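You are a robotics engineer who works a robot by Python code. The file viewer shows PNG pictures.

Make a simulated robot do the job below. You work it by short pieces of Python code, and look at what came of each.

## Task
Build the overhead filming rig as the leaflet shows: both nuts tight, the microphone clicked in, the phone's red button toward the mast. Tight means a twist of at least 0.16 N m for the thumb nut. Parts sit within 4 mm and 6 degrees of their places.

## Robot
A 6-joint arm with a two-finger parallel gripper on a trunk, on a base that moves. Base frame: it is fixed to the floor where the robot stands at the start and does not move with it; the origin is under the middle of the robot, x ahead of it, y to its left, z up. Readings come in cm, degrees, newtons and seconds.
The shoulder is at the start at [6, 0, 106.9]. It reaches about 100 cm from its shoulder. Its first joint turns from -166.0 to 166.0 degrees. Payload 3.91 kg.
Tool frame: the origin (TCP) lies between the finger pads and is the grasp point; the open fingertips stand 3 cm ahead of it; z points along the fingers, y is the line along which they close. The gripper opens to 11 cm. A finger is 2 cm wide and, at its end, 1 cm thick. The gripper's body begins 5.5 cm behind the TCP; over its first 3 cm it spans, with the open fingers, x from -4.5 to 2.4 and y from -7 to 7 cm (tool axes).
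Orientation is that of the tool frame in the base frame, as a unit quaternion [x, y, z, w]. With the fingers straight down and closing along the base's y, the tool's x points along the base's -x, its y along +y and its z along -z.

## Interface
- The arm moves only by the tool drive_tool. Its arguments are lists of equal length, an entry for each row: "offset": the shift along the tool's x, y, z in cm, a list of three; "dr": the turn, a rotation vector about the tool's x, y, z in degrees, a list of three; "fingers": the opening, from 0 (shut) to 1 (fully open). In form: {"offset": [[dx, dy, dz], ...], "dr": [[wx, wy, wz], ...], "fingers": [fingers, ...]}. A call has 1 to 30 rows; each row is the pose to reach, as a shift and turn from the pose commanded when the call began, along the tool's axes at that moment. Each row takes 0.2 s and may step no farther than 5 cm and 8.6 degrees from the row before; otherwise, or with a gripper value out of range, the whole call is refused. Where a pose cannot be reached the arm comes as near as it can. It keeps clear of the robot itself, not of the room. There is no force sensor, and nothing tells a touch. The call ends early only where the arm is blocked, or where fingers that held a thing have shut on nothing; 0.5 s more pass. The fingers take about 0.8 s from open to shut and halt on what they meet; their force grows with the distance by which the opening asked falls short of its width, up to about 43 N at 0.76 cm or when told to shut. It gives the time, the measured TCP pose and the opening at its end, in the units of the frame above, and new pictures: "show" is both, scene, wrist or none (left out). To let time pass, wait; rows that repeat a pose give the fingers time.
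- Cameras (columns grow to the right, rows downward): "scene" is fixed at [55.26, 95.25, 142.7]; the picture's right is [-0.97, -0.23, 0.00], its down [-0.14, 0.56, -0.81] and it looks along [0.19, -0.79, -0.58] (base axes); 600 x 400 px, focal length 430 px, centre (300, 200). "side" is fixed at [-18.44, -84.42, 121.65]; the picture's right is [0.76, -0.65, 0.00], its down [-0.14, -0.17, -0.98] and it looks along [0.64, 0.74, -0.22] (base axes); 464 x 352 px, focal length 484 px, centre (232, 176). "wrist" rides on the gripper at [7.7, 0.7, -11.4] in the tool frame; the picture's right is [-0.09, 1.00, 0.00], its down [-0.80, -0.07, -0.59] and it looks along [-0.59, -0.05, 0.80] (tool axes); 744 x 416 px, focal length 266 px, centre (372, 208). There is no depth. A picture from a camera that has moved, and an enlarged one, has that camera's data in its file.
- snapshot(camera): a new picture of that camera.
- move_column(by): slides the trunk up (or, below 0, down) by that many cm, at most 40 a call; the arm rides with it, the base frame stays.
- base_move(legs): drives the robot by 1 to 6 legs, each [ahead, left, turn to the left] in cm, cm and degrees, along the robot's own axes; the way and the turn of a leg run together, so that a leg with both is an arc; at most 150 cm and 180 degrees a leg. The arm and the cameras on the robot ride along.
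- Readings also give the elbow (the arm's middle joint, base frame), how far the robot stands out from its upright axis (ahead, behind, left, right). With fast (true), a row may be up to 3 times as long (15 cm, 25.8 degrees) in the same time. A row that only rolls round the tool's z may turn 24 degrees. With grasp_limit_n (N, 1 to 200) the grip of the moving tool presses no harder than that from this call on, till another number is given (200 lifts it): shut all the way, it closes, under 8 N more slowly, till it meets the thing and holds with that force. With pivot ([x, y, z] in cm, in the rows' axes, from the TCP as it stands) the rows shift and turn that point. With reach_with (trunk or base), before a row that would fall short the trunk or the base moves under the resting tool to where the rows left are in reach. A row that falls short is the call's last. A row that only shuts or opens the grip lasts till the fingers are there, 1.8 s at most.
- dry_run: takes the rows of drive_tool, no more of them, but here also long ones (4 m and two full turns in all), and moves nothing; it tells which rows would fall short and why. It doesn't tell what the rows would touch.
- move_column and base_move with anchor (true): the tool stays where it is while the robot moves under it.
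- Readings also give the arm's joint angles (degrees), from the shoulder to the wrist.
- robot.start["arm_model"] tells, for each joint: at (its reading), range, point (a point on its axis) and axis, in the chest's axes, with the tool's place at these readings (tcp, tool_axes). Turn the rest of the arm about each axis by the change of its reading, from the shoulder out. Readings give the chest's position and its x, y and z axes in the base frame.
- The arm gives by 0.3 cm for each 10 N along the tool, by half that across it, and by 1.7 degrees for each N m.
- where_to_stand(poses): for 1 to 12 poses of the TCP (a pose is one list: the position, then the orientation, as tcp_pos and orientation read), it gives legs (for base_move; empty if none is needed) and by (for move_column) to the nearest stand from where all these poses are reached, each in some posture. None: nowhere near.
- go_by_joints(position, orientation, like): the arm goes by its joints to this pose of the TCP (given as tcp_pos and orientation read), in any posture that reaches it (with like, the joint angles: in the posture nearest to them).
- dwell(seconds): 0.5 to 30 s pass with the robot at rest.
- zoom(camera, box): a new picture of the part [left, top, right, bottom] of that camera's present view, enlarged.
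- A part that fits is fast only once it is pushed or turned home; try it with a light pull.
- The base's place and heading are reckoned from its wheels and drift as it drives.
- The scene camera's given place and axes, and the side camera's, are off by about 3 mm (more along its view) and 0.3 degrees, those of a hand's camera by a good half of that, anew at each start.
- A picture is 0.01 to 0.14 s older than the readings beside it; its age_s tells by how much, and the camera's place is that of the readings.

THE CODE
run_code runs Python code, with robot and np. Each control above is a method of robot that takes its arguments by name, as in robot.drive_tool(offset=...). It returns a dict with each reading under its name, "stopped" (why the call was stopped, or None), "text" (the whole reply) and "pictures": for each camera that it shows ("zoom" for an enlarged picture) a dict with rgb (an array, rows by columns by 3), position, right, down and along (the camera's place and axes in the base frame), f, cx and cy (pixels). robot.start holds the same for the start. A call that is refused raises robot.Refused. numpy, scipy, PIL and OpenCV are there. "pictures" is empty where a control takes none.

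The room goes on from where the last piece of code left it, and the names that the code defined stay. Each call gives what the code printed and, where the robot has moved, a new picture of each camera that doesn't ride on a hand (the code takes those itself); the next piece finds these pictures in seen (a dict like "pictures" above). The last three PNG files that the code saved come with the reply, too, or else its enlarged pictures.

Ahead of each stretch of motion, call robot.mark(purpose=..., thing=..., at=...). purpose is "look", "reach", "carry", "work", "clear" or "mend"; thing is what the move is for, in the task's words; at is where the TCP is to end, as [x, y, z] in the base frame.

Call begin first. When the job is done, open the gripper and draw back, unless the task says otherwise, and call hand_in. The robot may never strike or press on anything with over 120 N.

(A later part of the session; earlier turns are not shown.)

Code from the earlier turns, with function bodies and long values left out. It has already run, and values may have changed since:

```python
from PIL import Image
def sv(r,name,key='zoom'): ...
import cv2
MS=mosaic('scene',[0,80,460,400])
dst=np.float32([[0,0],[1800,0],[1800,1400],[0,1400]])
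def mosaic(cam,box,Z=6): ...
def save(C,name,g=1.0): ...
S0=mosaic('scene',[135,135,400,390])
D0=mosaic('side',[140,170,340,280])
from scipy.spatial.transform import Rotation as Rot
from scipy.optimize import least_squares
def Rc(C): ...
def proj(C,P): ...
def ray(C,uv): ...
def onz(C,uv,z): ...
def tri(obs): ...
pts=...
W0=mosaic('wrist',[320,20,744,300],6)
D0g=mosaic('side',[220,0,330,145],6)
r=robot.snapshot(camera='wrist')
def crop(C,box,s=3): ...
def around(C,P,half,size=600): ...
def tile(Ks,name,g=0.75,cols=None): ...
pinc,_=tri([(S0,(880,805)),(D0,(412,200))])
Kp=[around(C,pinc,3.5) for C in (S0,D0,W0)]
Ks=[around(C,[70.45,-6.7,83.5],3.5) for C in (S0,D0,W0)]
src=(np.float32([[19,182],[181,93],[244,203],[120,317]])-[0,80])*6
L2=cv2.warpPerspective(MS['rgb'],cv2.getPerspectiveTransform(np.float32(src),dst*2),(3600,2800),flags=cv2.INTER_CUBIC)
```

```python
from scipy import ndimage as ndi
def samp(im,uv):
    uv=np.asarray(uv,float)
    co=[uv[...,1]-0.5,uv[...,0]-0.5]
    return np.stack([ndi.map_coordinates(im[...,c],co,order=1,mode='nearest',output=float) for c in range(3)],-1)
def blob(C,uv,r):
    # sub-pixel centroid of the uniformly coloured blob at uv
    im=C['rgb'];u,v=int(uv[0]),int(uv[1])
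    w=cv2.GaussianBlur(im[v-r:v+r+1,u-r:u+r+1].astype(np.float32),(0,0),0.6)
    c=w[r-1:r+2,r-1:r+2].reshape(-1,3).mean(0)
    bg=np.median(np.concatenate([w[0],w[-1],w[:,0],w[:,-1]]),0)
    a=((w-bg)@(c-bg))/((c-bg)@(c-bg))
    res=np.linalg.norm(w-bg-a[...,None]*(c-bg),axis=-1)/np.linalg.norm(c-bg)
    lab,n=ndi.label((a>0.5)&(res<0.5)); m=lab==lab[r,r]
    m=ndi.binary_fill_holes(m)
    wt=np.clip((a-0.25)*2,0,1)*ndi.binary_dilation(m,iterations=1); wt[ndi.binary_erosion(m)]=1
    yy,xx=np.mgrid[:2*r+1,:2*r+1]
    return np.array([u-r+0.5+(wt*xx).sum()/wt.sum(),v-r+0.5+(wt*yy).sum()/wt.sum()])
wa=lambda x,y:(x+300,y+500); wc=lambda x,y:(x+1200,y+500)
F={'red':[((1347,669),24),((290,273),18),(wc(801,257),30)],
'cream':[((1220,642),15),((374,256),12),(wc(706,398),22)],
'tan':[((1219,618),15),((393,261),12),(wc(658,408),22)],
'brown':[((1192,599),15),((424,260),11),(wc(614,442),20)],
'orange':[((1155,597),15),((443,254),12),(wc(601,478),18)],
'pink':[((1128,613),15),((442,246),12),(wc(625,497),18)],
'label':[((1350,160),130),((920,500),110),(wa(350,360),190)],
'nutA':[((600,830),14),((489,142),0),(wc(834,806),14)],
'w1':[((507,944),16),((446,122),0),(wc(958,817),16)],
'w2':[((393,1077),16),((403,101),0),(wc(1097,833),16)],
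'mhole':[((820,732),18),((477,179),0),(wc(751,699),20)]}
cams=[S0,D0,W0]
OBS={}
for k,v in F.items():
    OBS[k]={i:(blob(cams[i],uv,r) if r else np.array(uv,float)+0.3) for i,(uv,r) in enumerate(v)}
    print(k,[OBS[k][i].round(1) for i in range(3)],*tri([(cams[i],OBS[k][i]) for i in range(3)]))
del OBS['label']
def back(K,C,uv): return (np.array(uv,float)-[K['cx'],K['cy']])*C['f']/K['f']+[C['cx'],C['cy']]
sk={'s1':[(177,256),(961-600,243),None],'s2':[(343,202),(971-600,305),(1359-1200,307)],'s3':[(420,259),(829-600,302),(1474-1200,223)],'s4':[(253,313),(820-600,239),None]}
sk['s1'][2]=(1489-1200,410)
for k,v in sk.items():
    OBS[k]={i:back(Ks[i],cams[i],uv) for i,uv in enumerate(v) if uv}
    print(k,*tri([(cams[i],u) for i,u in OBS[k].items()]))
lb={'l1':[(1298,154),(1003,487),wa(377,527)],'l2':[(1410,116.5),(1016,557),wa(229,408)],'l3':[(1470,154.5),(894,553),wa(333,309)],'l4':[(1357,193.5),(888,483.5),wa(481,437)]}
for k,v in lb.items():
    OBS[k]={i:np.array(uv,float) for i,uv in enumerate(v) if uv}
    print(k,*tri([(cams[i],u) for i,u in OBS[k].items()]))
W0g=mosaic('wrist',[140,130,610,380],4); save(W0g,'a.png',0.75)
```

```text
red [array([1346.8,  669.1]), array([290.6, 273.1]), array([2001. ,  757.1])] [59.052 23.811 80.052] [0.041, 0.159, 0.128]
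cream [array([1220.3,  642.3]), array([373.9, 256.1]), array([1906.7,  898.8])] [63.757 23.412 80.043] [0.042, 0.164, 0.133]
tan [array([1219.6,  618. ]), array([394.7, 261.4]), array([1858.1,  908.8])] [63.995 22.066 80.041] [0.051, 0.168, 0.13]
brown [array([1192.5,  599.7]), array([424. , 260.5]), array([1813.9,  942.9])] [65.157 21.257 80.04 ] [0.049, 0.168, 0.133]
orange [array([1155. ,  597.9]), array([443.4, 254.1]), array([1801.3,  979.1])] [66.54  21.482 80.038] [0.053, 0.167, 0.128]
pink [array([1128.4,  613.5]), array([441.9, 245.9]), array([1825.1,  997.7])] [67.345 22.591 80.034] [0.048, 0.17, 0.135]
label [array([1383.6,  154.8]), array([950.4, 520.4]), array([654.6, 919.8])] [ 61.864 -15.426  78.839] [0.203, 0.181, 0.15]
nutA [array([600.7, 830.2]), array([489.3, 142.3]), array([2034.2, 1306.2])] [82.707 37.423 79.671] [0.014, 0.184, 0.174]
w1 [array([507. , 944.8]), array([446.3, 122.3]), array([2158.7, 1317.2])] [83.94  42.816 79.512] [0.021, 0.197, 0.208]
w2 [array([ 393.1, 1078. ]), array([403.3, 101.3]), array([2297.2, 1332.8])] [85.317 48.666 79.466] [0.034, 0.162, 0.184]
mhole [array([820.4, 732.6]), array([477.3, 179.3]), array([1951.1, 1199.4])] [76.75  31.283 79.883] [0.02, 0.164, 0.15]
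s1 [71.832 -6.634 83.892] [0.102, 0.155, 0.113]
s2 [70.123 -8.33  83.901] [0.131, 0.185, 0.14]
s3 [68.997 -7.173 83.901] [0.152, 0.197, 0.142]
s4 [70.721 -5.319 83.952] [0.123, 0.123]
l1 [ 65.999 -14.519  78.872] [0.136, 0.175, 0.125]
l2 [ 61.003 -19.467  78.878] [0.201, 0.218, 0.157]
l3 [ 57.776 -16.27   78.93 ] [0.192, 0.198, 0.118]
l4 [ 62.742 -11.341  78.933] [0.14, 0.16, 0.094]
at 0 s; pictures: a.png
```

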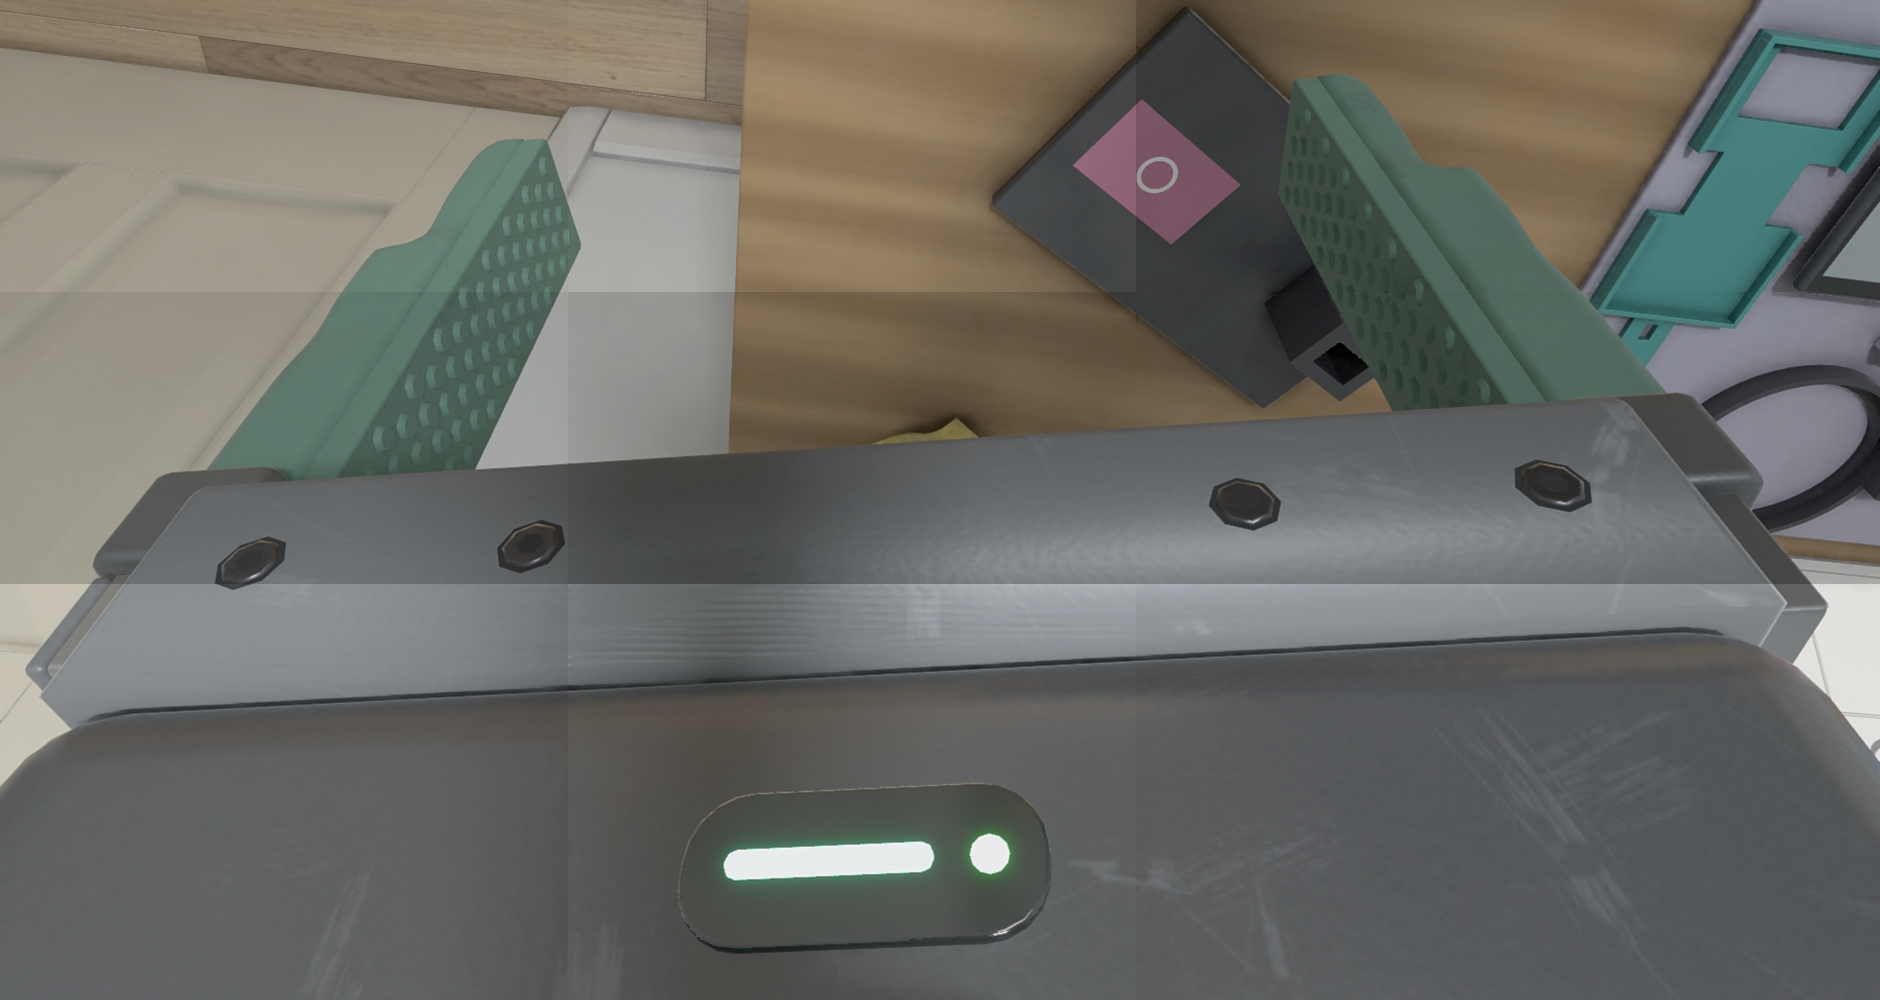

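```python
def T_(R,p):
    T=np.eye(4);T[:3,:3]=R;T[:3,3]=p;return T
def rv(v): return Rot.from_rotvec(np.radians(v)).as_matrix()
def rvec(R): return np.degrees(Rot.from_matrix(R).as_rotvec())
def D6(x): return T_(rv(x[3:6]),x[:3])
inv=np.linalg.inv
def ap(T,P): return np.asarray(P,float)@T[:3,:3].T+T[:3,3]
def camT(C): return T_(Rc(C),C['position'])
def withT(C,T):
    K=dict(C);K['position']=T[:3,3].copy();K['right'],K['down'],K['along']=T[:3,0].copy(),T[:3,1].copy(),T[:3,2].copy();return K
def readT(r): return T_(Rot.from_quat(r['orientation']).as_matrix(),r['tcp_pos'])
T0=readT(robot.start)
print(inv(T0)@camT(W0))
# leaflet plane
a,_=tri([(S0,(467,411)),(D0,(868,120))]);b,_=tri([(S0,(406,52)),(D0,(406,52))]) if 0 else (None,0)
DL=mosaic('side',[170,95,350,225]); 
p1,e1=tri([(MS,((181-0)*6,(93-80)*6)),(DL,((336-170)*6,(122-95)*6))]);p2,e2=tri([(S0,(644,386)),(D0,(944,243))]);p3,e3=tri([(MS,(12*6,(181-80)*6)),(DL,((267-170)*6,(112.5-95)*6))])
print(a,p1,e1,p2,e2,p3,e3)
ex=(p1-p3)/np.linalg.norm(p1-p3);ey=p2-p1;ey-=ex*(ey@ex);ey/=np.linalg.norm(ey)
def ortho(C,o,ex,ey,w,h,res):
    yy,xx=np.mgrid[:int(h/res),:int(w/res)]
    P=o+(xx[...,None]+.5)*res*ex+(yy[...,None]+.5)*res*ey
    uv=proj(C,P).astype(np.float32)-0.5
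    return cv2.remap(C['rgb'],uv[...,0],uv[...,1],cv2.INTER_CUBIC)
res=0.03
LI=[ortho(C,p3,ex,ey,np.linalg.norm(p1-p3),np.linalg.norm(p2-p1),res) for C in (MS,DL,W0)]
tile([cv2.resize(i,None,fx=.4,fy=.4,interpolation=cv2.INTER_AREA) for i in LI],'a.png')
top=ortho(MS,np.array([100,62,78.2]),np.array([0,-1,0.]),np.array([-1,0,0.]),110,65,0.07);save(top,'b.png',.75)
for uv in [(664,61),(1488,196)]: print(onz(dict(robot.start['pictures']['wrist']),np.array(uv)/2,77.8))
```

```text
[[ -0.087  -0.801  -0.592   7.751]
 [  0.996  -0.071  -0.051   0.734]
 [ -0.001  -0.594   0.804 -11.52 ]
 [  0.      0.      0.      1.   ]]
[94.606 19.674 82.55 ] [104.678   8.205 104.791] [0.022, 0.022] [90.801 10.733 78.314] [0.073, 0.073] [114.886  48.743 104.332] [0.019, 0.019]
[ 37.201 -30.39   77.8  ]
[52.675 36.639 77.8  ]
at 0 s; pictures: a.png, b.png
```

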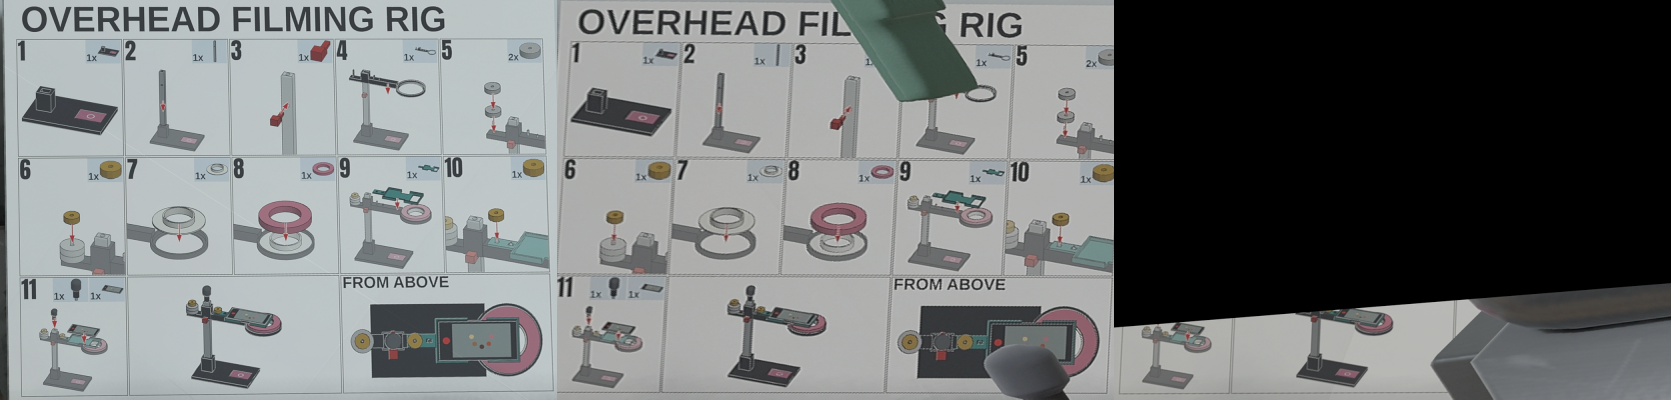

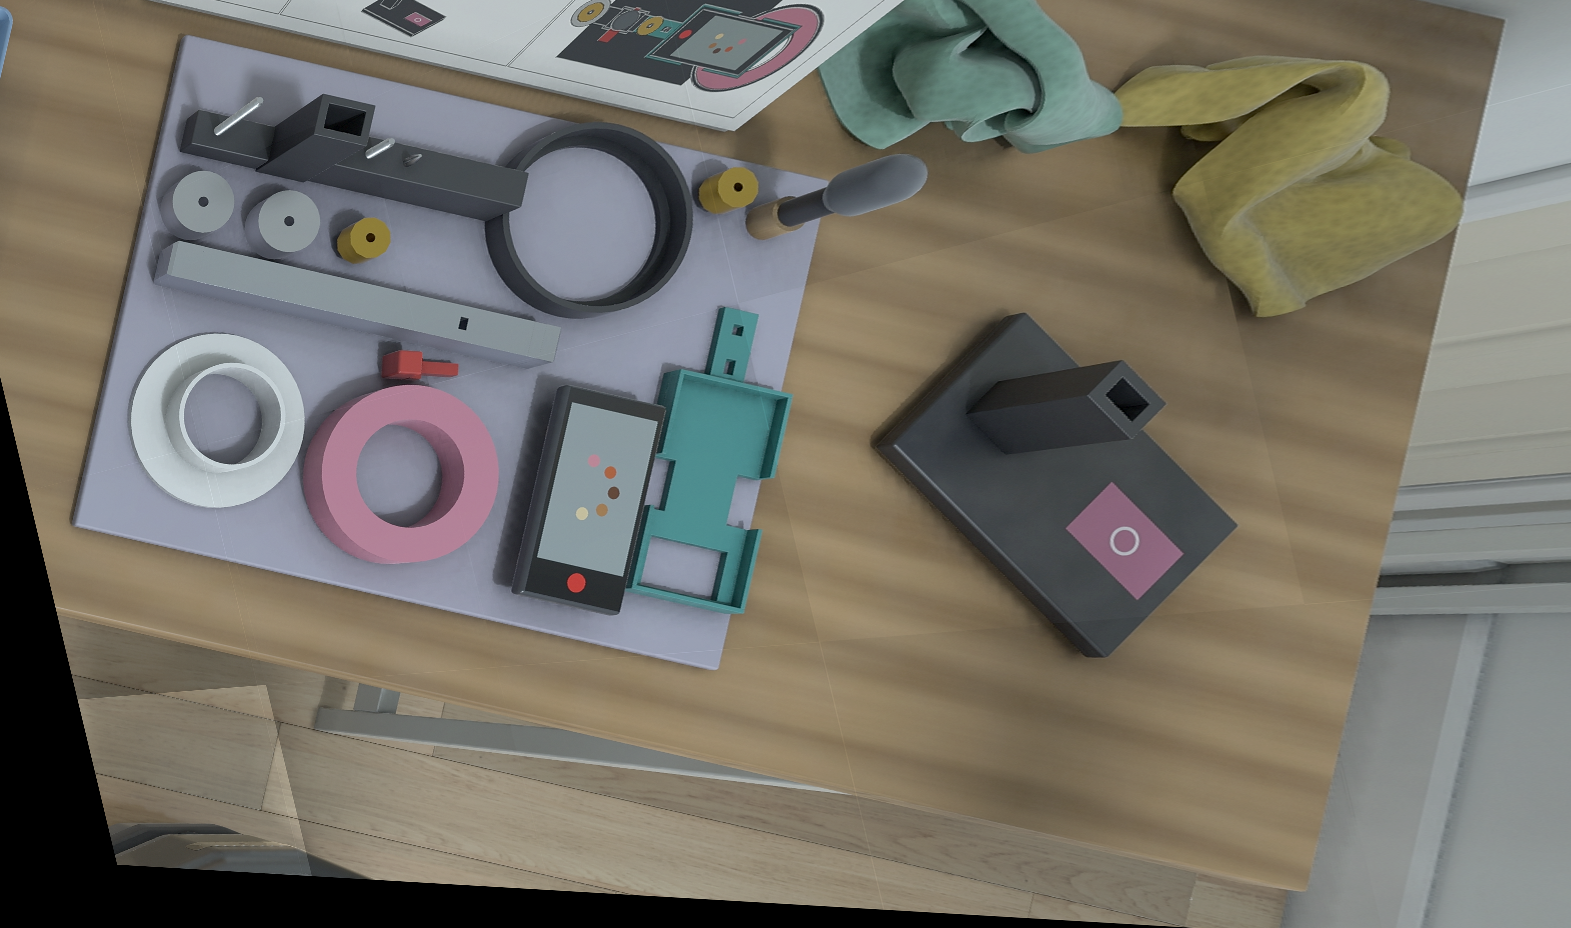

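```python
WL=mosaic('wrist',[600,265,744,416],6)
def g32(i): return cv2.GaussianBlur(cv2.cvtColor(i,cv2.COLOR_RGB2GRAY).astype(np.float32),(0,0),1.5)
def match(A,B,c,r,s):
    x,y=c
    if min(x,y)-r-s<0 or x+r+s>A.shape[1] or y+r+s>A.shape[0]: return None,0
    t=A[y-r:y+r,x-r:x+r]
    m=cv2.matchTemplate(B[y-r-s:y+r+s,x-r-s:x+r+s],t,cv2.TM_CCOEFF_NORMED)
    _,mx,_,(i,j)=cv2.minMaxLoc(m)
    if not(0<i<2*s and 0<j<2*s): return None,0
    g=np.array([m[j,i+1]-m[j,i-1],m[j+1,i]-m[j-1,i]])/2
    hxy=(m[j+1,i+1]+m[j-1,i-1]-m[j+1,i-1]-m[j-1,i+1])/4
    H=np.array([[m[j,i+1]-2*m[j,i]+m[j,i-1],hxy],[hxy,m[j+1,i]-2*m[j,i]+m[j-1,i]]])
    ev=np.linalg.eigvalsh(-H)
    if ev[0]<0.15*ev[1] or ev[0]<=0: return None,0
    return np.array([i-s,j-s])-np.linalg.solve(H,g),mx
lo,lex,ley=p3.copy(),ex.copy(),ey.copy()
cs=[(np.array(c)*2.5).astype(int) for c in [(45,100),(160,52),(135,52),(280,115),(72,217),(75,258),(178,230),(285,222),(385,200),(496,218),(52,345),(62,378),(230,378),(205,312),(262,322),(393,350),(370,285),(240,168),(135,168),(345,168),(455,168),(30,288),(492,98),(185,140),(400,140),(105,168)]]
for it in range(3):
    LI=[g32(ortho(C,lo,lex,ley,42,31,res)) for C in (MS,DL,WL)]
    LP={}
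    for n,c in enumerate(cs):
        P=lambda q:lo+q[0]*res*lex+q[1]*res*ley
        o={0:proj(S0,P(c))}
        for j in (1,2):
            d,sc=match(LI[0],LI[j],c,36,36 if it==0 else 25)
            if sc>0.88: o[j]=proj(cams[j],P(c+d))
        if 1 in o: LP['L%d'%n]=o
    X=np.array([tri([(cams[i],u) for i,u in o.items() if i<2])[0] for o in LP.values()])
    m=X.mean(0);nn=np.linalg.svd(X-m)[2][2]
    print(len(X),sum(len(o)==3 for o in LP.values()),np.abs((X-m)@nn).max())
    lo=lo-nn*((lo-m)@nn);lex=lex-nn*(lex@nn);lex/=np.linalg.norm(lex);ley=ley-nn*(ley@nn)-lex*(ley@lex);ley/=np.linalg.norm(ley)
OBS.update(LP)
K1=crop(D0g,[150,370,450,520],5);K2=crop(D0g,[150,700,550,850],3.75);tile([K1,K2],'a.png',cols=1)
tile([crop(W0g,[440,110,620,290],4),crop(W0g,[1240,50,1420,230],4)],'b.png')
```

```text
16 10 0.02460690396822296
22 13 0.008150269082414754
22 13 0.00798607267629014
at 0 s; pictures: a.png, b.png
```

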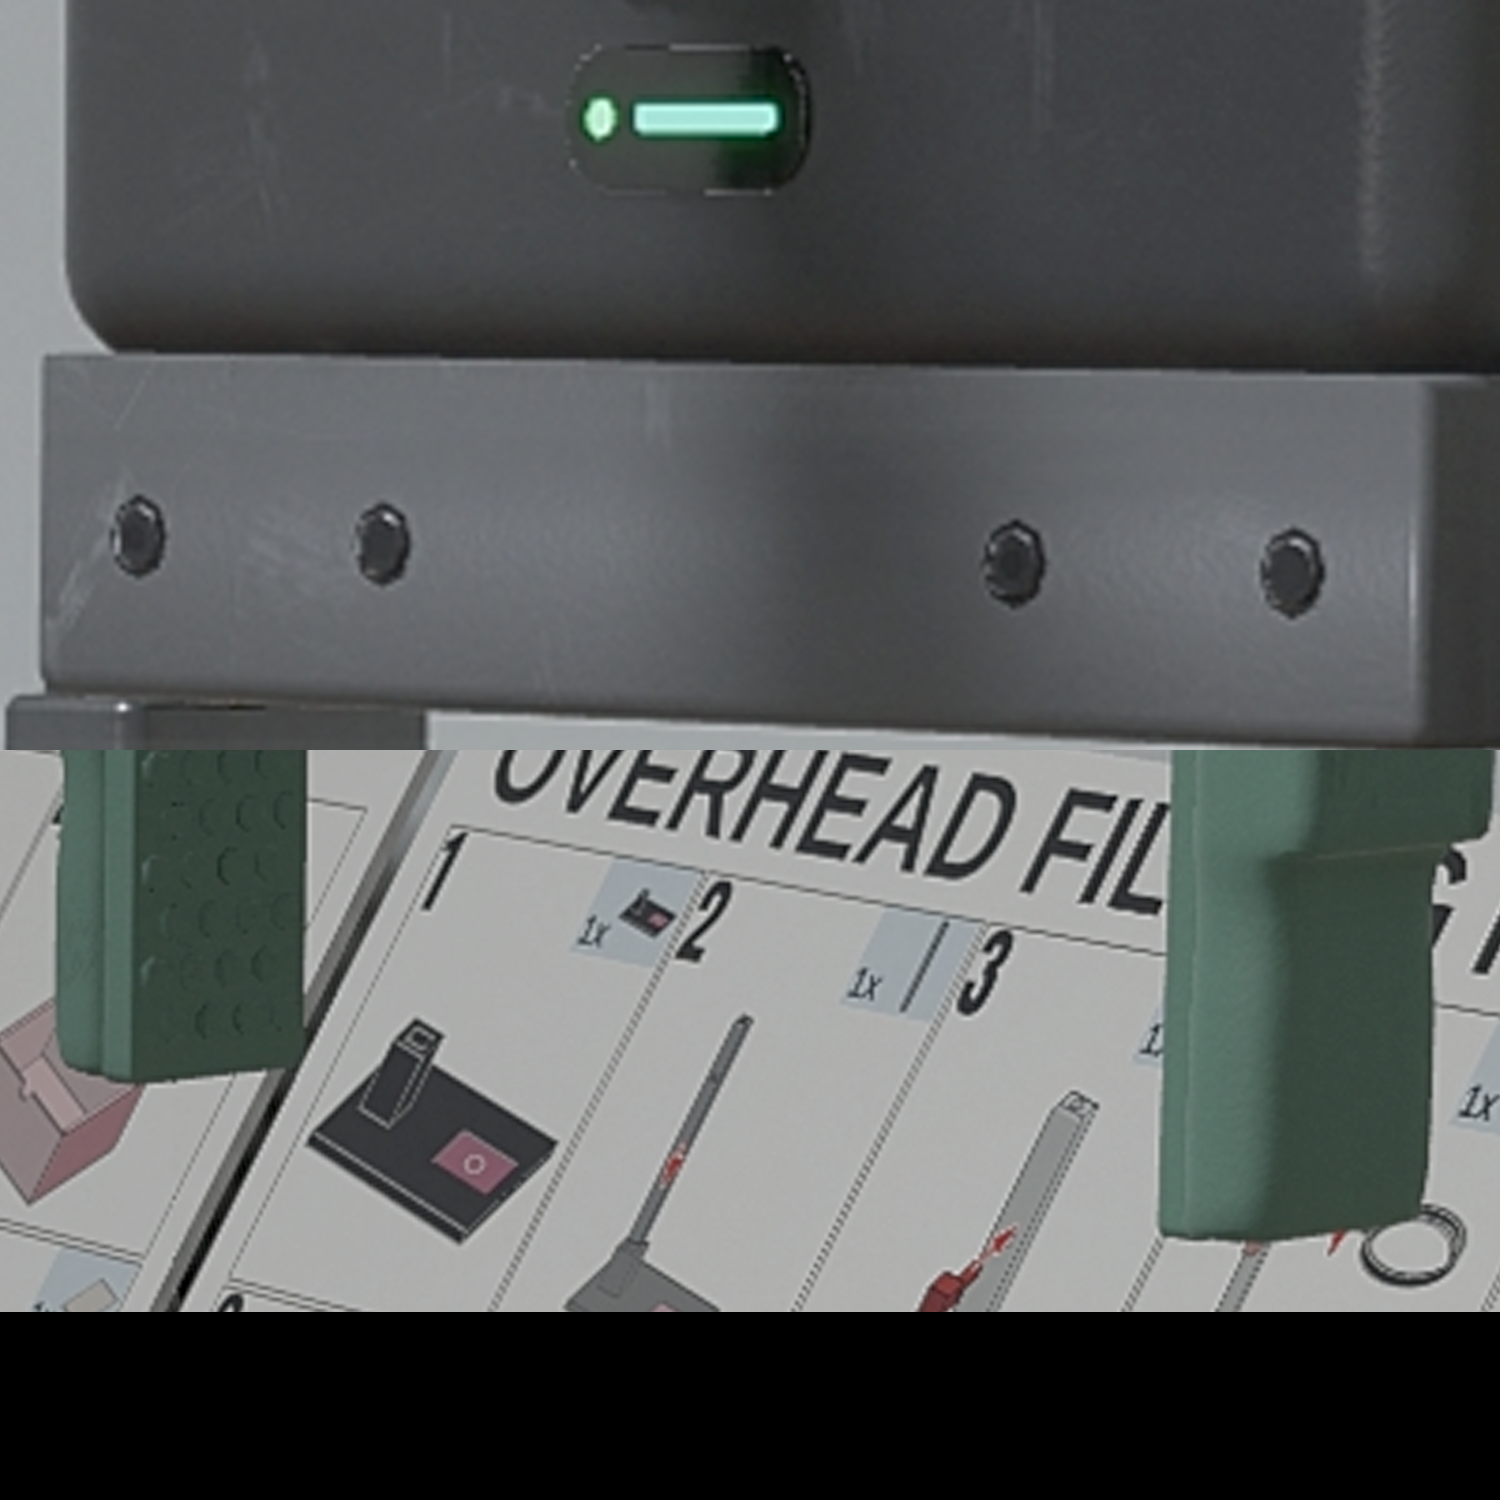

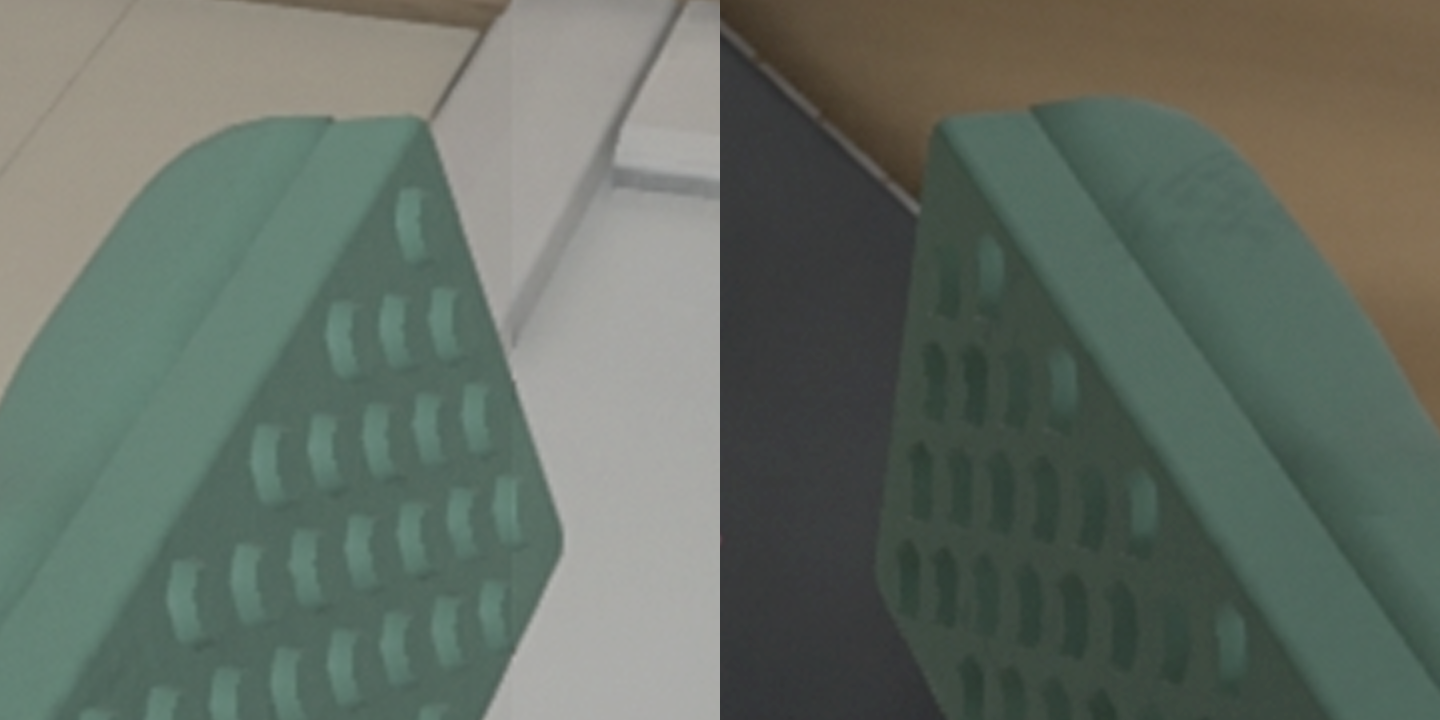

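```python
def nrm(C,uv): return (np.array(uv,float)-[C['cx'],C['cy']])/C['f']
def pn(T,P):
    q=(np.asarray(P)-T[:3,3])@T[:3,:3]; return q[...,:2]/q[...,2:3]
Mnom=inv(T_(np.diag([-1.,1,-1]),[0,0,0]))@T_(Rc(W0),[0,0,0]); Mnom[:3,3]=[7.7,0.7,-11.4]
gobsW=np.array([nrm(W0g,u) for u in [(1553,486),(1245,504),(531,546.3),(251,563.3),(990,854),(1240+218/4,50+116/4),(1240+153/4,50+579/4),(440+428/4,110+114/4),(440+567/4,110+549/4)]])
gobsD=np.array([nrm(K1,u) for u in [(138,536),(383,544),(1014,563),(1292,572),(600,118)]]+[nrm(K2,(133,1083-750)),nrm(K2,(302,1069-750))])
def gpts(g): return np.array([[g[0],g[1],g[3]],[g[0],g[2],g[3]],[g[0],-g[2],g[3]],[g[0],-g[1],g[3]],g[4:7],[g[7],g[8],g[9]],[-g[7],g[8],g[9]],[g[7],-g[8],g[9]],[-g[7],-g[8],g[9]]])
names=list(OBS)
X0=np.array([tri([(cams[i],u) for i,u in OBS[k].items()])[0] for k in names])
idx=[[n for n,k in enumerate(names) if i in OBS[k]] for i in range(3)]
ob=[np.array([nrm(cams[i],OBS[names[n]][i]) for n in idx[i]]) for i in range(3)]
sig=np.array([0.3 if (k[0]=='L' or k in('red','cream','tan','brown','orange','pink')) else 0.6 for k in names])
lev=[[names.index(k) for k in g] for g in (['red','cream','tan','brown','orange','pink'],['l1','l2','l3','l4'],['w1','w2'])]
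Sn,Dn=camT(S0),camT(D0)
def unpack(x): return Sn@D6(x[:6]),Dn@D6(x[6:12]),Mnom@D6(x[12:18]),T0@D6(x[18:24]),x[24:34],x[34:].reshape(-1,3)
def f(x):
    S,D,M,T,g,X=unpack(x)
    r=[x[:6]/[.25,.25,.45,.2,.2,.2],x[6:12]/[.25,.25,.45,.2,.2,.2],x[12:18]/[.15,.15,.25,.12,.12,.12],x[18:24]/[.07,.07,.07,.06,.06,.06],(g[7:]-[1,5.53,3])/[.05,.04,.03]]
    for i,Tc in enumerate((S,D,T@M)): r.append(((pn(Tc,X[idx[i]])-ob[i])*cams[i]['f']/sig[idx[i],None]).ravel())
    G=gpts(g)
    r.append(((pn(M,G)-gobsW)*W0g['f']/0.8).ravel()); r.append(((pn(D,ap(T,G[:7]))-gobsD)*D0['f']/np.array([.3]*5+[.8]*2)[:,None]).ravel())
    for l in lev: r.append((X[l,2]-X[l,2].mean())/0.005)
    return np.concatenate(r)
x0=np.concatenate([np.zeros(24),[2.3,4.5,2.5,-6.5,2.6,.6,-9,1,5.5,3],X0.ravel()])
s=least_squares(f,x0,loss='soft_l1')
print(s.cost,len(s.fun));print(s.x[:24].reshape(4,6));print(s.x[24:34])
cov=inv(s.jac.T@s.jac);print(np.sqrt(np.diag(cov))[:24].reshape(4,6))
TS,TD,MW,Tt,gp,X=unpack(s.x)
for k,p,sd in zip(names,X,np.sqrt(np.diag(cov))[34:].reshape(-1,3)):
    if k[0]!='L':print(k,p,sd)
print(MW)
```

```text
21.322020612008345 291
[[-0.054  0.06   0.446  0.107  0.3    0.105]
 [-0.106 -0.075  0.108  0.017  0.015 -0.091]
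 [ 0.075 -0.104 -0.27   0.008  0.161 -0.171]
 [ 0.002 -0.005 -0.003 -0.025 -0.    -0.04 ]]
[ 2.338  4.588  2.517 -6.434  2.478  0.649 -8.828  0.977  5.584  3.   ]
[[0.183 0.173 0.386 0.064 0.076 0.073]
 [0.12  0.118 0.287 0.059 0.068 0.062]
 [0.008 0.029 0.068 0.075 0.043 0.037]
 [0.067 0.068 0.067 0.054 0.055 0.064]]
red [58.744 23.719 80.257] [0.101 0.18  0.121]
cream [63.424 23.315 80.257] [0.108 0.18  0.121]
tan [63.659 21.971 80.257] [0.108 0.177 0.121]
brown [64.814 21.161 80.258] [0.11  0.175 0.121]
orange [66.188 21.386 80.258] [0.112 0.176 0.121]
pink [66.99  22.49  80.257] [0.114 0.179 0.122]
nutA [82.269 37.26  79.937] [0.152 0.228 0.132]
w1 [83.503 42.622 79.744] [0.157 0.244 0.135]
w2 [84.856 48.462 79.743] [0.162 0.262 0.136]
mhole [76.346 31.155 80.13 ] [0.137 0.208 0.128]
s1 [71.391 -6.664 84.141] [0.121 0.11  0.115]
s2 [69.688 -8.367 84.143] [0.116 0.106 0.115]
s3 [68.566 -7.216 84.14 ] [0.114 0.107 0.114]
s4 [70.272 -5.513 84.149] [0.118 0.114 0.114]
l1 [ 65.574 -14.532  79.166] [0.11  0.096 0.123]
l2 [ 60.588 -19.467  79.166] [0.099 0.088 0.123]
l3 [ 57.408 -16.265  79.167] [0.092 0.089 0.123]
l4 [ 62.366 -11.347  79.168] [0.103 0.102 0.123]
[[ -0.085  -0.801  -0.592   7.936]
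 [  0.996  -0.069  -0.05    0.797]
 [ -0.001  -0.594   0.804 -11.555]
 [  0.      0.      0.      1.   ]]
at 0 s; pictures: none, as the robot has not moved
```

```python
S0c,D0c,W0c=withT(S0,TS),withT(D0,TD),withT(W0,Tt@MW)
V0=[S0c,D0c,W0c]
def t3(a=None,b=None,c=None):
    p,e=tri([(C,u) for C,u in zip(V0,(a,b,wc(*c) if c else None)) if u is not None]);return p
def Rz(a): return rv([0,0,a])
def Tp(x,y,z,yaw): return T_(Rz(yaw),[x,y,z])
def grid_ortho(C,T,xr,yr,z,res=0.02,g=0.7,step=1):
    o=ap(T,[xr[0],yr[1],z]); im=ortho(C,o,T[:3,0],-T[:3,1],xr[1]-xr[0],yr[1]-yr[0],res)
    im=(255*(im/255.)**g).astype(np.uint8).copy()
    for x in np.arange(np.ceil(xr[0]),xr[1],step):
        u=int((x-xr[0])/res);cv2.putText(im,'%g'%x,(u+2,12),0,0.4,(255,255,0),1)
        for y in np.arange(np.ceil(yr[0]),yr[1],step):
            v=int((yr[1]-y)/res);cv2.drawMarker(im,(u,v),(255,0,0),0,5,1)
    for y in np.arange(np.ceil(yr[0]),yr[1],step): cv2.putText(im,'%g'%y,(2,int((yr[1]-y)/res)),0,0.4,(255,255,0),1)
    return im
for k,v in {'mat':((1529,533),(341,403),(418,68)),'sleeve top a':((357,780),(553,54),(966,1001)),'sleeve top b':((424,803),(513,60),(936,947)),'sleeve top c':((361,876),(485,48),None),
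 'boom end top':((646,629),(624,155),(570,866)),'boom end top2':((591,609),(660,151),(533,910)),'tail top':((263,1077),(447,89),(1049,904)),
 'long base':((262,1026),(476,90),(993,922)),'long tip':((243,943),(475,33),(1084,988)),'short base':((442,805),(549,108),(802,918)),'short tip':((436,768),(549,82),(840,947)),'pin tip':((485,734),(571,104),(764,927)),
 'mast end':((935,634),(518,212),(598,653)),'mast bot':((517,1175),(308,101),(1268,732)),'mic hole':(None,(535,225),(563,664)),
 'cradle corner':((1435,492),(418,365),(366,211)),'cradle c2':((1003,491),(632,267),(320,652)),'tab':((943,407),(778,293),None),'win':((1326,492),(486,319),(327,334)),
 'phone c':((1411,630),(294,299),(724,196)),'pinhead':((880,834),None,(893,616))}.items(): print(k,t3(*v))
Tb=Tp(88.1,41.9,78.5,-102.5); Tm=Tp(76.346,31.155,78.5,-102.5)
tile([grid_ortho(S0c,Tm,(-22,8),(-2.5,2.5),1.63),grid_ortho(W0c,Tm,(-22,8),(-2.5,2.5),1.63),grid_ortho(S0c,Tb,(-9,21),(-2.5,2.5),2.2),grid_ortho(S0c,Tb,(-9,21),(-2.5,2.5),5),grid_ortho(W0c,Tb,(-9,21),(-2.5,2.5),5)],'a.png',1,1)
```

```text
mat [52.755 11.767 78.385]
sleeve top a [88.957 40.782 83.97 ]
sleeve top b [86.759 40.532 83.327]
sleeve top c [87.449 43.954 83.359]
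boom end top [83.915 27.864 80.715]
boom end top2 [86.193 27.385 80.749]
tail top [88.858 49.219 79.67 ]
long base [89.699 47.482 79.778]
long tip [89.622 47.462 83.38 ]
short base [87.511 38.149 80.825]
short tip [87.472 38.138 82.432]
pin tip [86.871 35.557 81.739]
mast end [73.822 24.893 80.038]
mast bot [79.786 51.093 80.001]
mic hole [74.728 24.506 79.386]
cradle corner [56.606 11.201 79.35 ]
cradle c2 [73.307 15.506 79.559]
tab [77.318  9.516 78.859]
win [60.898 11.904 79.614]
phone c [56.723 20.733 80.06 ]
pinhead [73.269 34.841 79.552]
at 0 s; pictures: a.png
```

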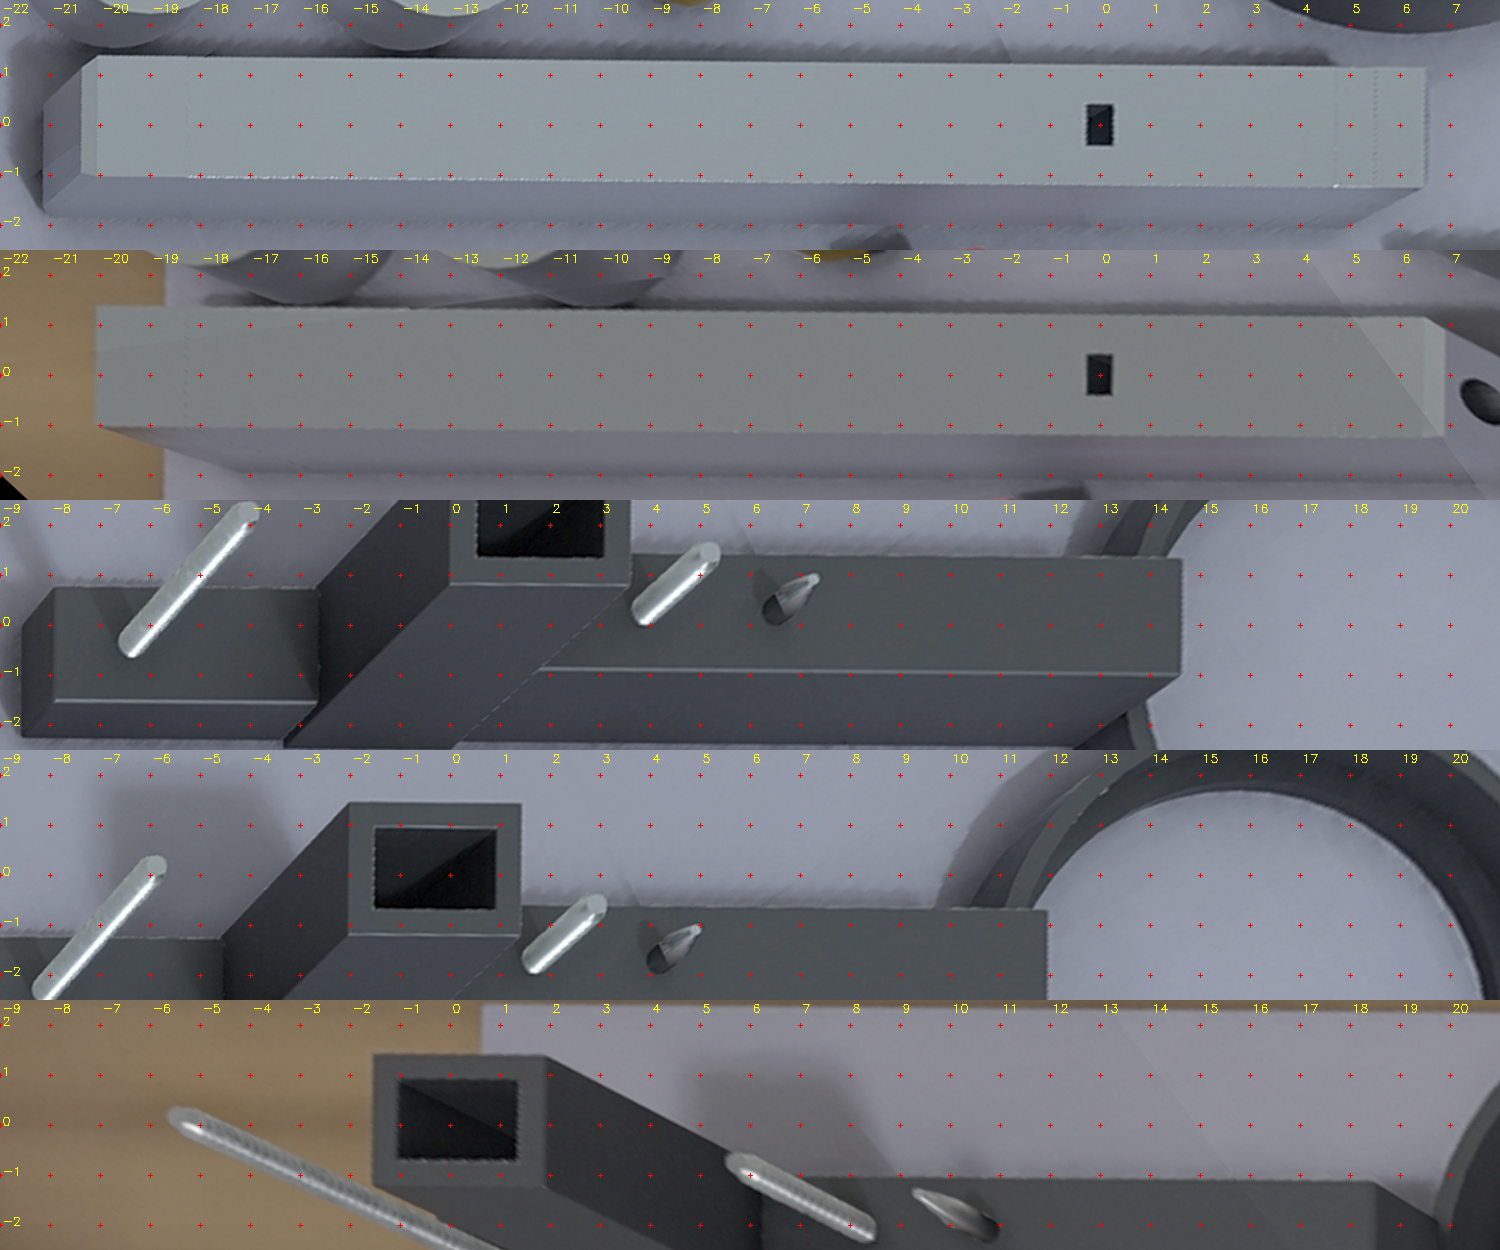

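```python
lib=r'''
class Mod:
    """edge samples of a part: points, tangents, two face normals; plus occluding solids"""
    def __init__(s): s.P=[];s.Tn=[];s.N1=[];s.N2=[];s.R=[];s.occ=[]
    def add(s,P,Tn,N1,N2,R=0):
        P=np.atleast_2d(np.asarray(P,float));n=len(P)
        s.P.append(P)
        for L,v in((s.Tn,Tn),(s.N1,N1),(s.N2,N2)): L.append(np.broadcast_to(np.asarray(v,float),(n,3)))
        s.R.append(np.broadcast_to(float(R),(n,)))
    def seg(s,a,b,n1,n2,n=8,R=0,m=0.12):
        a=np.array(a,float);b=np.array(b,float);t=np.linspace(m,1-m,n)[:,None]
        s.add(a+t*(b-a),(b-a)/np.linalg.norm(b-a),n1,n2,R)
    def box(s,lo,hi,n=(8,8,8),skip=(),occ=True,only=None):
        B=np.array([lo,hi],float);I=np.eye(3)
        for k in range(3):
            if n[k]==0: continue
            i,j=(k+1)%3,(k+2)%3
            for a in(0,1):
                for b in(0,1):
                    fa,fb='-+'[a]+'xyz'[i],'-+'[b]+'xyz'[j]
                    if fa in skip or fb in skip: continue
                    if only and fa not in only and fb not in only: continue
                    p=np.zeros(3);p[i]=B[a,i];p[j]=B[b,j];q=p.copy();p[k]=B[0,k];q[k]=B[1,k]
                    s.seg(p,q,I[i]*(2*a-1),I[j]*(2*b-1),n[k])
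        if occ: s.occ.append(('b',B,np.eye(4)))
    def rect(s,c,u,v,n=6):
        c,u,v=[np.array(a,float) for a in(c,u,v)];nn=np.cross(u,v);nn/=np.linalg.norm(nn)
        q=[c-u-v,c+u-v,c+u+v,c-u+v]
        for i in range(4): s.seg(q[i],q[(i+1)%4],nn,nn,n,m=0.22)
    def circ(s,c,r,kind='top',n=36):
        a=np.linspace(0,2*np.pi,n,endpoint=False);e=np.stack([np.cos(a),np.sin(a),0*a],1);t=np.stack([-np.sin(a),np.cos(a),0*a],1)
        z=np.array([0,0,1.])
        N={'top':(z,e),'flat':(z,z),'bot':(e,e),'inbot':(-e,-e),'under':(-z,e)}[kind]
        s.add(np.array(c)+r*e,t,*N)
    def rod(s,c,r,z0,z1,n=8):
        for sg in(1,-1): s.seg([c[0],c[1],z0],[c[0],c[1],z1],[0,0,0],[0,0,0],n,R=sg*r)
    def ocyl(s,c,r,z0,z1,ri=0): s.occ.append(('c',(c[0],c[1],r,z0,z1,ri),np.eye(4)))
    def obox(s,lo,hi): s.occ.append(('b',np.array([lo,hi],float),np.eye(4)))
    def at(s,T):
        m=Mod();R=T[:3,:3]
        if s.P:
            m.P=[ap(T,np.concatenate(s.P))];m.Tn=[np.concatenate(s.Tn)@R.T];m.N1=[np.concatenate(s.N1)@R.T];m.N2=[np.concatenate(s.N2)@R.T];m.R=[np.concatenate(s.R)]
        m.occ=[(k,g,T@U) for k,g,U in s.occ];return m
    def __add__(s,o):
        m=Mod()
        for k in('P','Tn','N1','N2','R','occ'): setattr(m,k,getattr(s,k)+getattr(o,k))
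        return m
    def solids(s):
        m=Mod();m.occ=list(s.occ);return m
    def pts(s,cp):
        P=np.concatenate(s.P);Tn=np.concatenate(s.Tn);R=np.concatenate(s.R)
        if R.any():
            w=np.cross(Tn,P-cp);w/=np.linalg.norm(w,axis=1)[:,None];P=P+w*R[:,None]
        return P,Tn
    def vis(s,cp,eps=0.03):
        P,Tn=s.pts(cp);d=cp-P;Ld=np.linalg.norm(d,axis=1);d=d/Ld[:,None]
        v=((np.concatenate(s.N1)*d).sum(1)>0.06)|((np.concatenate(s.N2)*d).sum(1)>0.06)|(np.concatenate(s.R)!=0)
        for k,g,U in s.occ:
            p=ap(inv(U),P);e=d@U[:3,:3];e=np.where(np.abs(e)<1e-9,1e-9,e)
            if k=='b':
                t0=(g[0]+eps-p)/e;t1=(g[1]-eps-p)/e
                a=np.minimum(t0,t1).max(1);b=np.maximum(t0,t1).min(1)
                v&=~((a<b)&(b>0)&(a<Ld))
            else:
                q=p[:,:2]-g[:2];A=(e[:,:2]**2).sum(1);Bq=(q*e[:,:2]).sum(1);Cq=(q**2).sum(1)-(g[2]-eps)**2
                D=Bq**2-A*Cq;ok=D>0;D=np.sqrt(np.abs(D))
                t0=(g[3]+eps-p[:,2])/e[:,2];t1=(g[4]-eps-p[:,2])/e[:,2]
                a=np.maximum(np.maximum((-Bq-D)/A,np.minimum(t0,t1)),0);b=np.minimum((-Bq+D)/A,np.maximum(t0,t1))
                h=ok&(a<b)&(a<Ld)
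                if g[5]>0: h&=np.maximum(np.linalg.norm(q+a[:,None]*e[:,:2],axis=1),np.linalg.norm(q+b[:,None]*e[:,:2],axis=1))>g[5]+eps
                v&=~h
        return v
def prep(C):
    if 'sm' not in C or C['sm'].shape!=C['rgb'].shape:
        C['sm']=cv2.GaussianBlur((255*(C['rgb']/255.)**0.7).astype(np.float32),(0,0),0.7)
    return C['sm']
def edges(m,C,wcm,thr=1.5):
    cp=C['position'];P,Tn=m.pts(cp);v=m.vis(cp);dep=(P-cp)@Rc(C)[:,2]
    uv=proj(C,P);t=proj(C,P+0.01*Tn)-uv;t/=np.linalg.norm(t,axis=1)[:,None]+1e-12;n=np.stack([-t[:,1],t[:,0]],1)
    H,W=C['rgb'].shape[:2]
    v&=(dep>1)&(uv[:,0]>4)&(uv[:,0]<W-4)&(uv[:,1]>4)&(uv[:,1]<H-4)
    I=np.where(v)[0]
    if len(I)==0: return I,np.zeros((0,2)),np.zeros((0,2)),np.zeros(0)
    wp=np.maximum(wcm*C['f']/dep[I],2.0);wm=wp.max()+1
    s=np.arange(-wm,wm+.01,0.25);im=prep(C)
    pr=sum(samp(im,uv[I,None]+s[None,:,None]*n[I,None]+k*t[I,None]) for k in(-2,-1,0,1,2))/5
    g=np.linalg.norm(ndi.gaussian_filter1d(pr,2,axis=1,order=1,mode='nearest'),axis=2)*4
    pk=np.zeros_like(g,bool);pk[:,1:-1]=(g[:,1:-1]>=g[:,:-2])&(g[:,1:-1]>g[:,2:])
    sc=np.sqrt(g)*pk*(np.abs(s)[None]<=wp[:,None])*np.exp(-0.5*(s[None]/(0.8*wp[:,None]))**2)
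    j=np.clip(sc.argmax(1),1,len(s)-2);a=np.arange(len(I));gm=g[a,j]
    off=s[j]+0.25*np.clip(0.5*(g[a,j-1]-g[a,j+1])/(g[a,j-1]-2*gm+g[a,j+1]-1e-9),-1,1)
    ok=(sc.max(1)>0)&(gm>thr)
    w=np.clip(gm/6,0.3,1)/np.hypot(0.4,0.006*C['f']/dep[I])
    return I[ok],(uv[I]+off[:,None]*n[I])[ok],n[I][ok],w[ok]
def fit(build,x0,views,sig=None,ws=(0.25,0.15,0.08,0.05,0.04),camf=None,verbose=True):
    x0=np.array(x0,float);x=x0.copy();sig=np.ones(len(x)) if sig is None else np.array(sig,float)
    for C in views: prep(C)
    cf=camf or (lambda x:views)
    for w in ws:
        m=build(x);E=[edges(m,C,w) for C in cf(x)]
        def f(x):
            m=build(x);r=[]
            for C,(I,q,n,wt) in zip(cf(x),E): r.append(((proj(C,m.pts(C['position'])[0][I])-q)*n).sum(1)*wt)
            return np.concatenate(r)
        c=max(1.5,w*25)
        for it in range(4):
            r=f(x)
            if it%2==0: J=np.stack([(f(x+1e-4*e)-r)/1e-4 for e in np.eye(len(x))],1)
            wt=1/(1+(r/c)**2)**2/4
            A=J.T@(J*wt[:,None])+np.diag(1/sig**2)
            x=x-np.linalg.solve(A,J.T@(wt*r)+(x-x0)/sig**2)
    r=f(x);fit.sd=np.sqrt(np.diag(inv(A)));fit.cov=inv(A)
    if verbose:
        k=np.cumsum([0]+[len(e[0]) for e in E])
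        print('  fit n/med',[(int(b-a),round(float(np.median(np.abs(r[a:b]))),2) if b>a else 0) for a,b in zip(k[:-1],k[1:])])
    return x
def draw(m,C,P,half,size=600,g=0.7,col=(255,255,0)):
    K=around(C,P,half,size);im=(255*(K['rgb']/255.)**g).astype(np.uint8).copy()
    if m is not None:
        p,_=m.pts(C['position']);v=m.vis(C['position'])
        for u in proj(K,p[v]):
            if np.abs(u).max()<1e4: cv2.circle(im,(int((u[0]-.5)*16),int((u[1]-.5)*16)),18,col,-1,cv2.LINE_AA,4)
    return im
def show(m,views,P,half,name,size=600,g=0.7): tile([draw(m,C,P,half,size,g) for C in views],name,1)
'''
exec(lib)
def m_base(d):
    # origin: socket mouth centre; x toward label
    ix,iy,ox,oy,h,lx,la,lb=d[:8]
    m=Mod();m.rect([0,0,0],[ix/2,0,0],[0,iy/2,0],10);m.box([-ox/2,-oy/2,-h],[ox/2,oy/2,0],(12,10,12),skip=('-z',))
    m.rect([lx,0,-h+0.02],[la/2,0,0],[0,lb/2,0],16)
    return m
xb=fit(lambda x:m_base(x[4:]).at(Tp(*x[:4])),[69.98,-6.94,84.14,-135.1,2.42,1.62,3.9,3.1,5,12,7,4.5],V0,ws=(.15,.08,.05,.04));print(xb,fit.sd)
show(m_base(xb[4:]).at(Tp(*xb[:4])),V0,[69.98,-6.94,82.5],4,'a.png')
def m_mast(d,z0=None,z1=None,hole=True):
    # origin: pin hole centre; z up the mast; x wide, y thin
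    w,t,lo,hi,hw,hh,ch,cl=d[:8]
    m=Mod();a=-lo+cl if z0 is None else z0;b=hi-cl if z1 is None else z1
    m.box([-w/2,-t/2,a],[w/2,t/2,b],(0,0,0))
    for sx in(1,-1):
        for sy in(1,-1): m.seg([sx*w/2,sy*t/2,a],[sx*w/2,sy*t/2,b],[sx,0,0],[0,sy,0],60,m=0.01)
    if z0 is None: m.box([-w/2+ch,-t/2+ch,-lo],[w/2-ch,t/2-ch,-lo+cl+.1],(8,6,0),only=('-z',))
    if z1 is None: m.box([-w/2+ch,-t/2+ch,hi-cl-.1],[w/2-ch,t/2-ch,hi],(8,6,0),only=('+z',)); m.circ([0,0,hi],d[8],'flat',16)
    if hole:
        m.rect([0,-t/2,0],[hw/2,0,0],[0,0,hh/2],5);m.rect([0,t/2,0],[0,0,hh/2],[hw/2,0,0],5)
    return m
Rlie=np.array([[0,-1,0],[0,0,-1],[1,0,0.]]).T   # mast x,y,z in the lying frame (its -y face up)
print(np.linalg.det(Rlie))
bm=lambda x:m_mast(list(x[4:11])+[0.4,x[11]]).at(Tp(*x[:4])@T_(Rlie,[0,0,0]))
xm=fit(bm,[76.346,31.155,79.33,-102.95,2.4,1.6,20.45,6.85,.83,.54,.1,.42],V0,ws=(.15,.08,.05,.04));print(xm,fit.sd)
tile([draw(bm(xm),C,P,2.5) for P in([74.8,25,79.4],[80.8,50.6,79.4]) for C in V0],'b.png',1,3)
```

```text
fit n/med [(184, 0.34), (170, 0.24), (171, 0.19)]
[  69.994   -6.946   84.132 -135.173    2.406    1.614    3.95     3.176    4.984   11.993    7.019    4.513] [0.004 0.004 0.004 0.026 0.014 0.011 0.012 0.008 0.006 0.007 0.01  0.007]
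1.0
  fit n/med [(214, 0.28), (249, 0.29), (255, 0.27)]
[  76.342   31.158   79.343 -102.997    2.418    1.588   20.462    6.73     0.824    0.518    0.141    0.402] [0.004 0.01  0.004 0.013 0.004 0.007 0.018 0.012 0.016 0.02  0.006 0.007]
at 0 s; pictures: a.png, b.png
```

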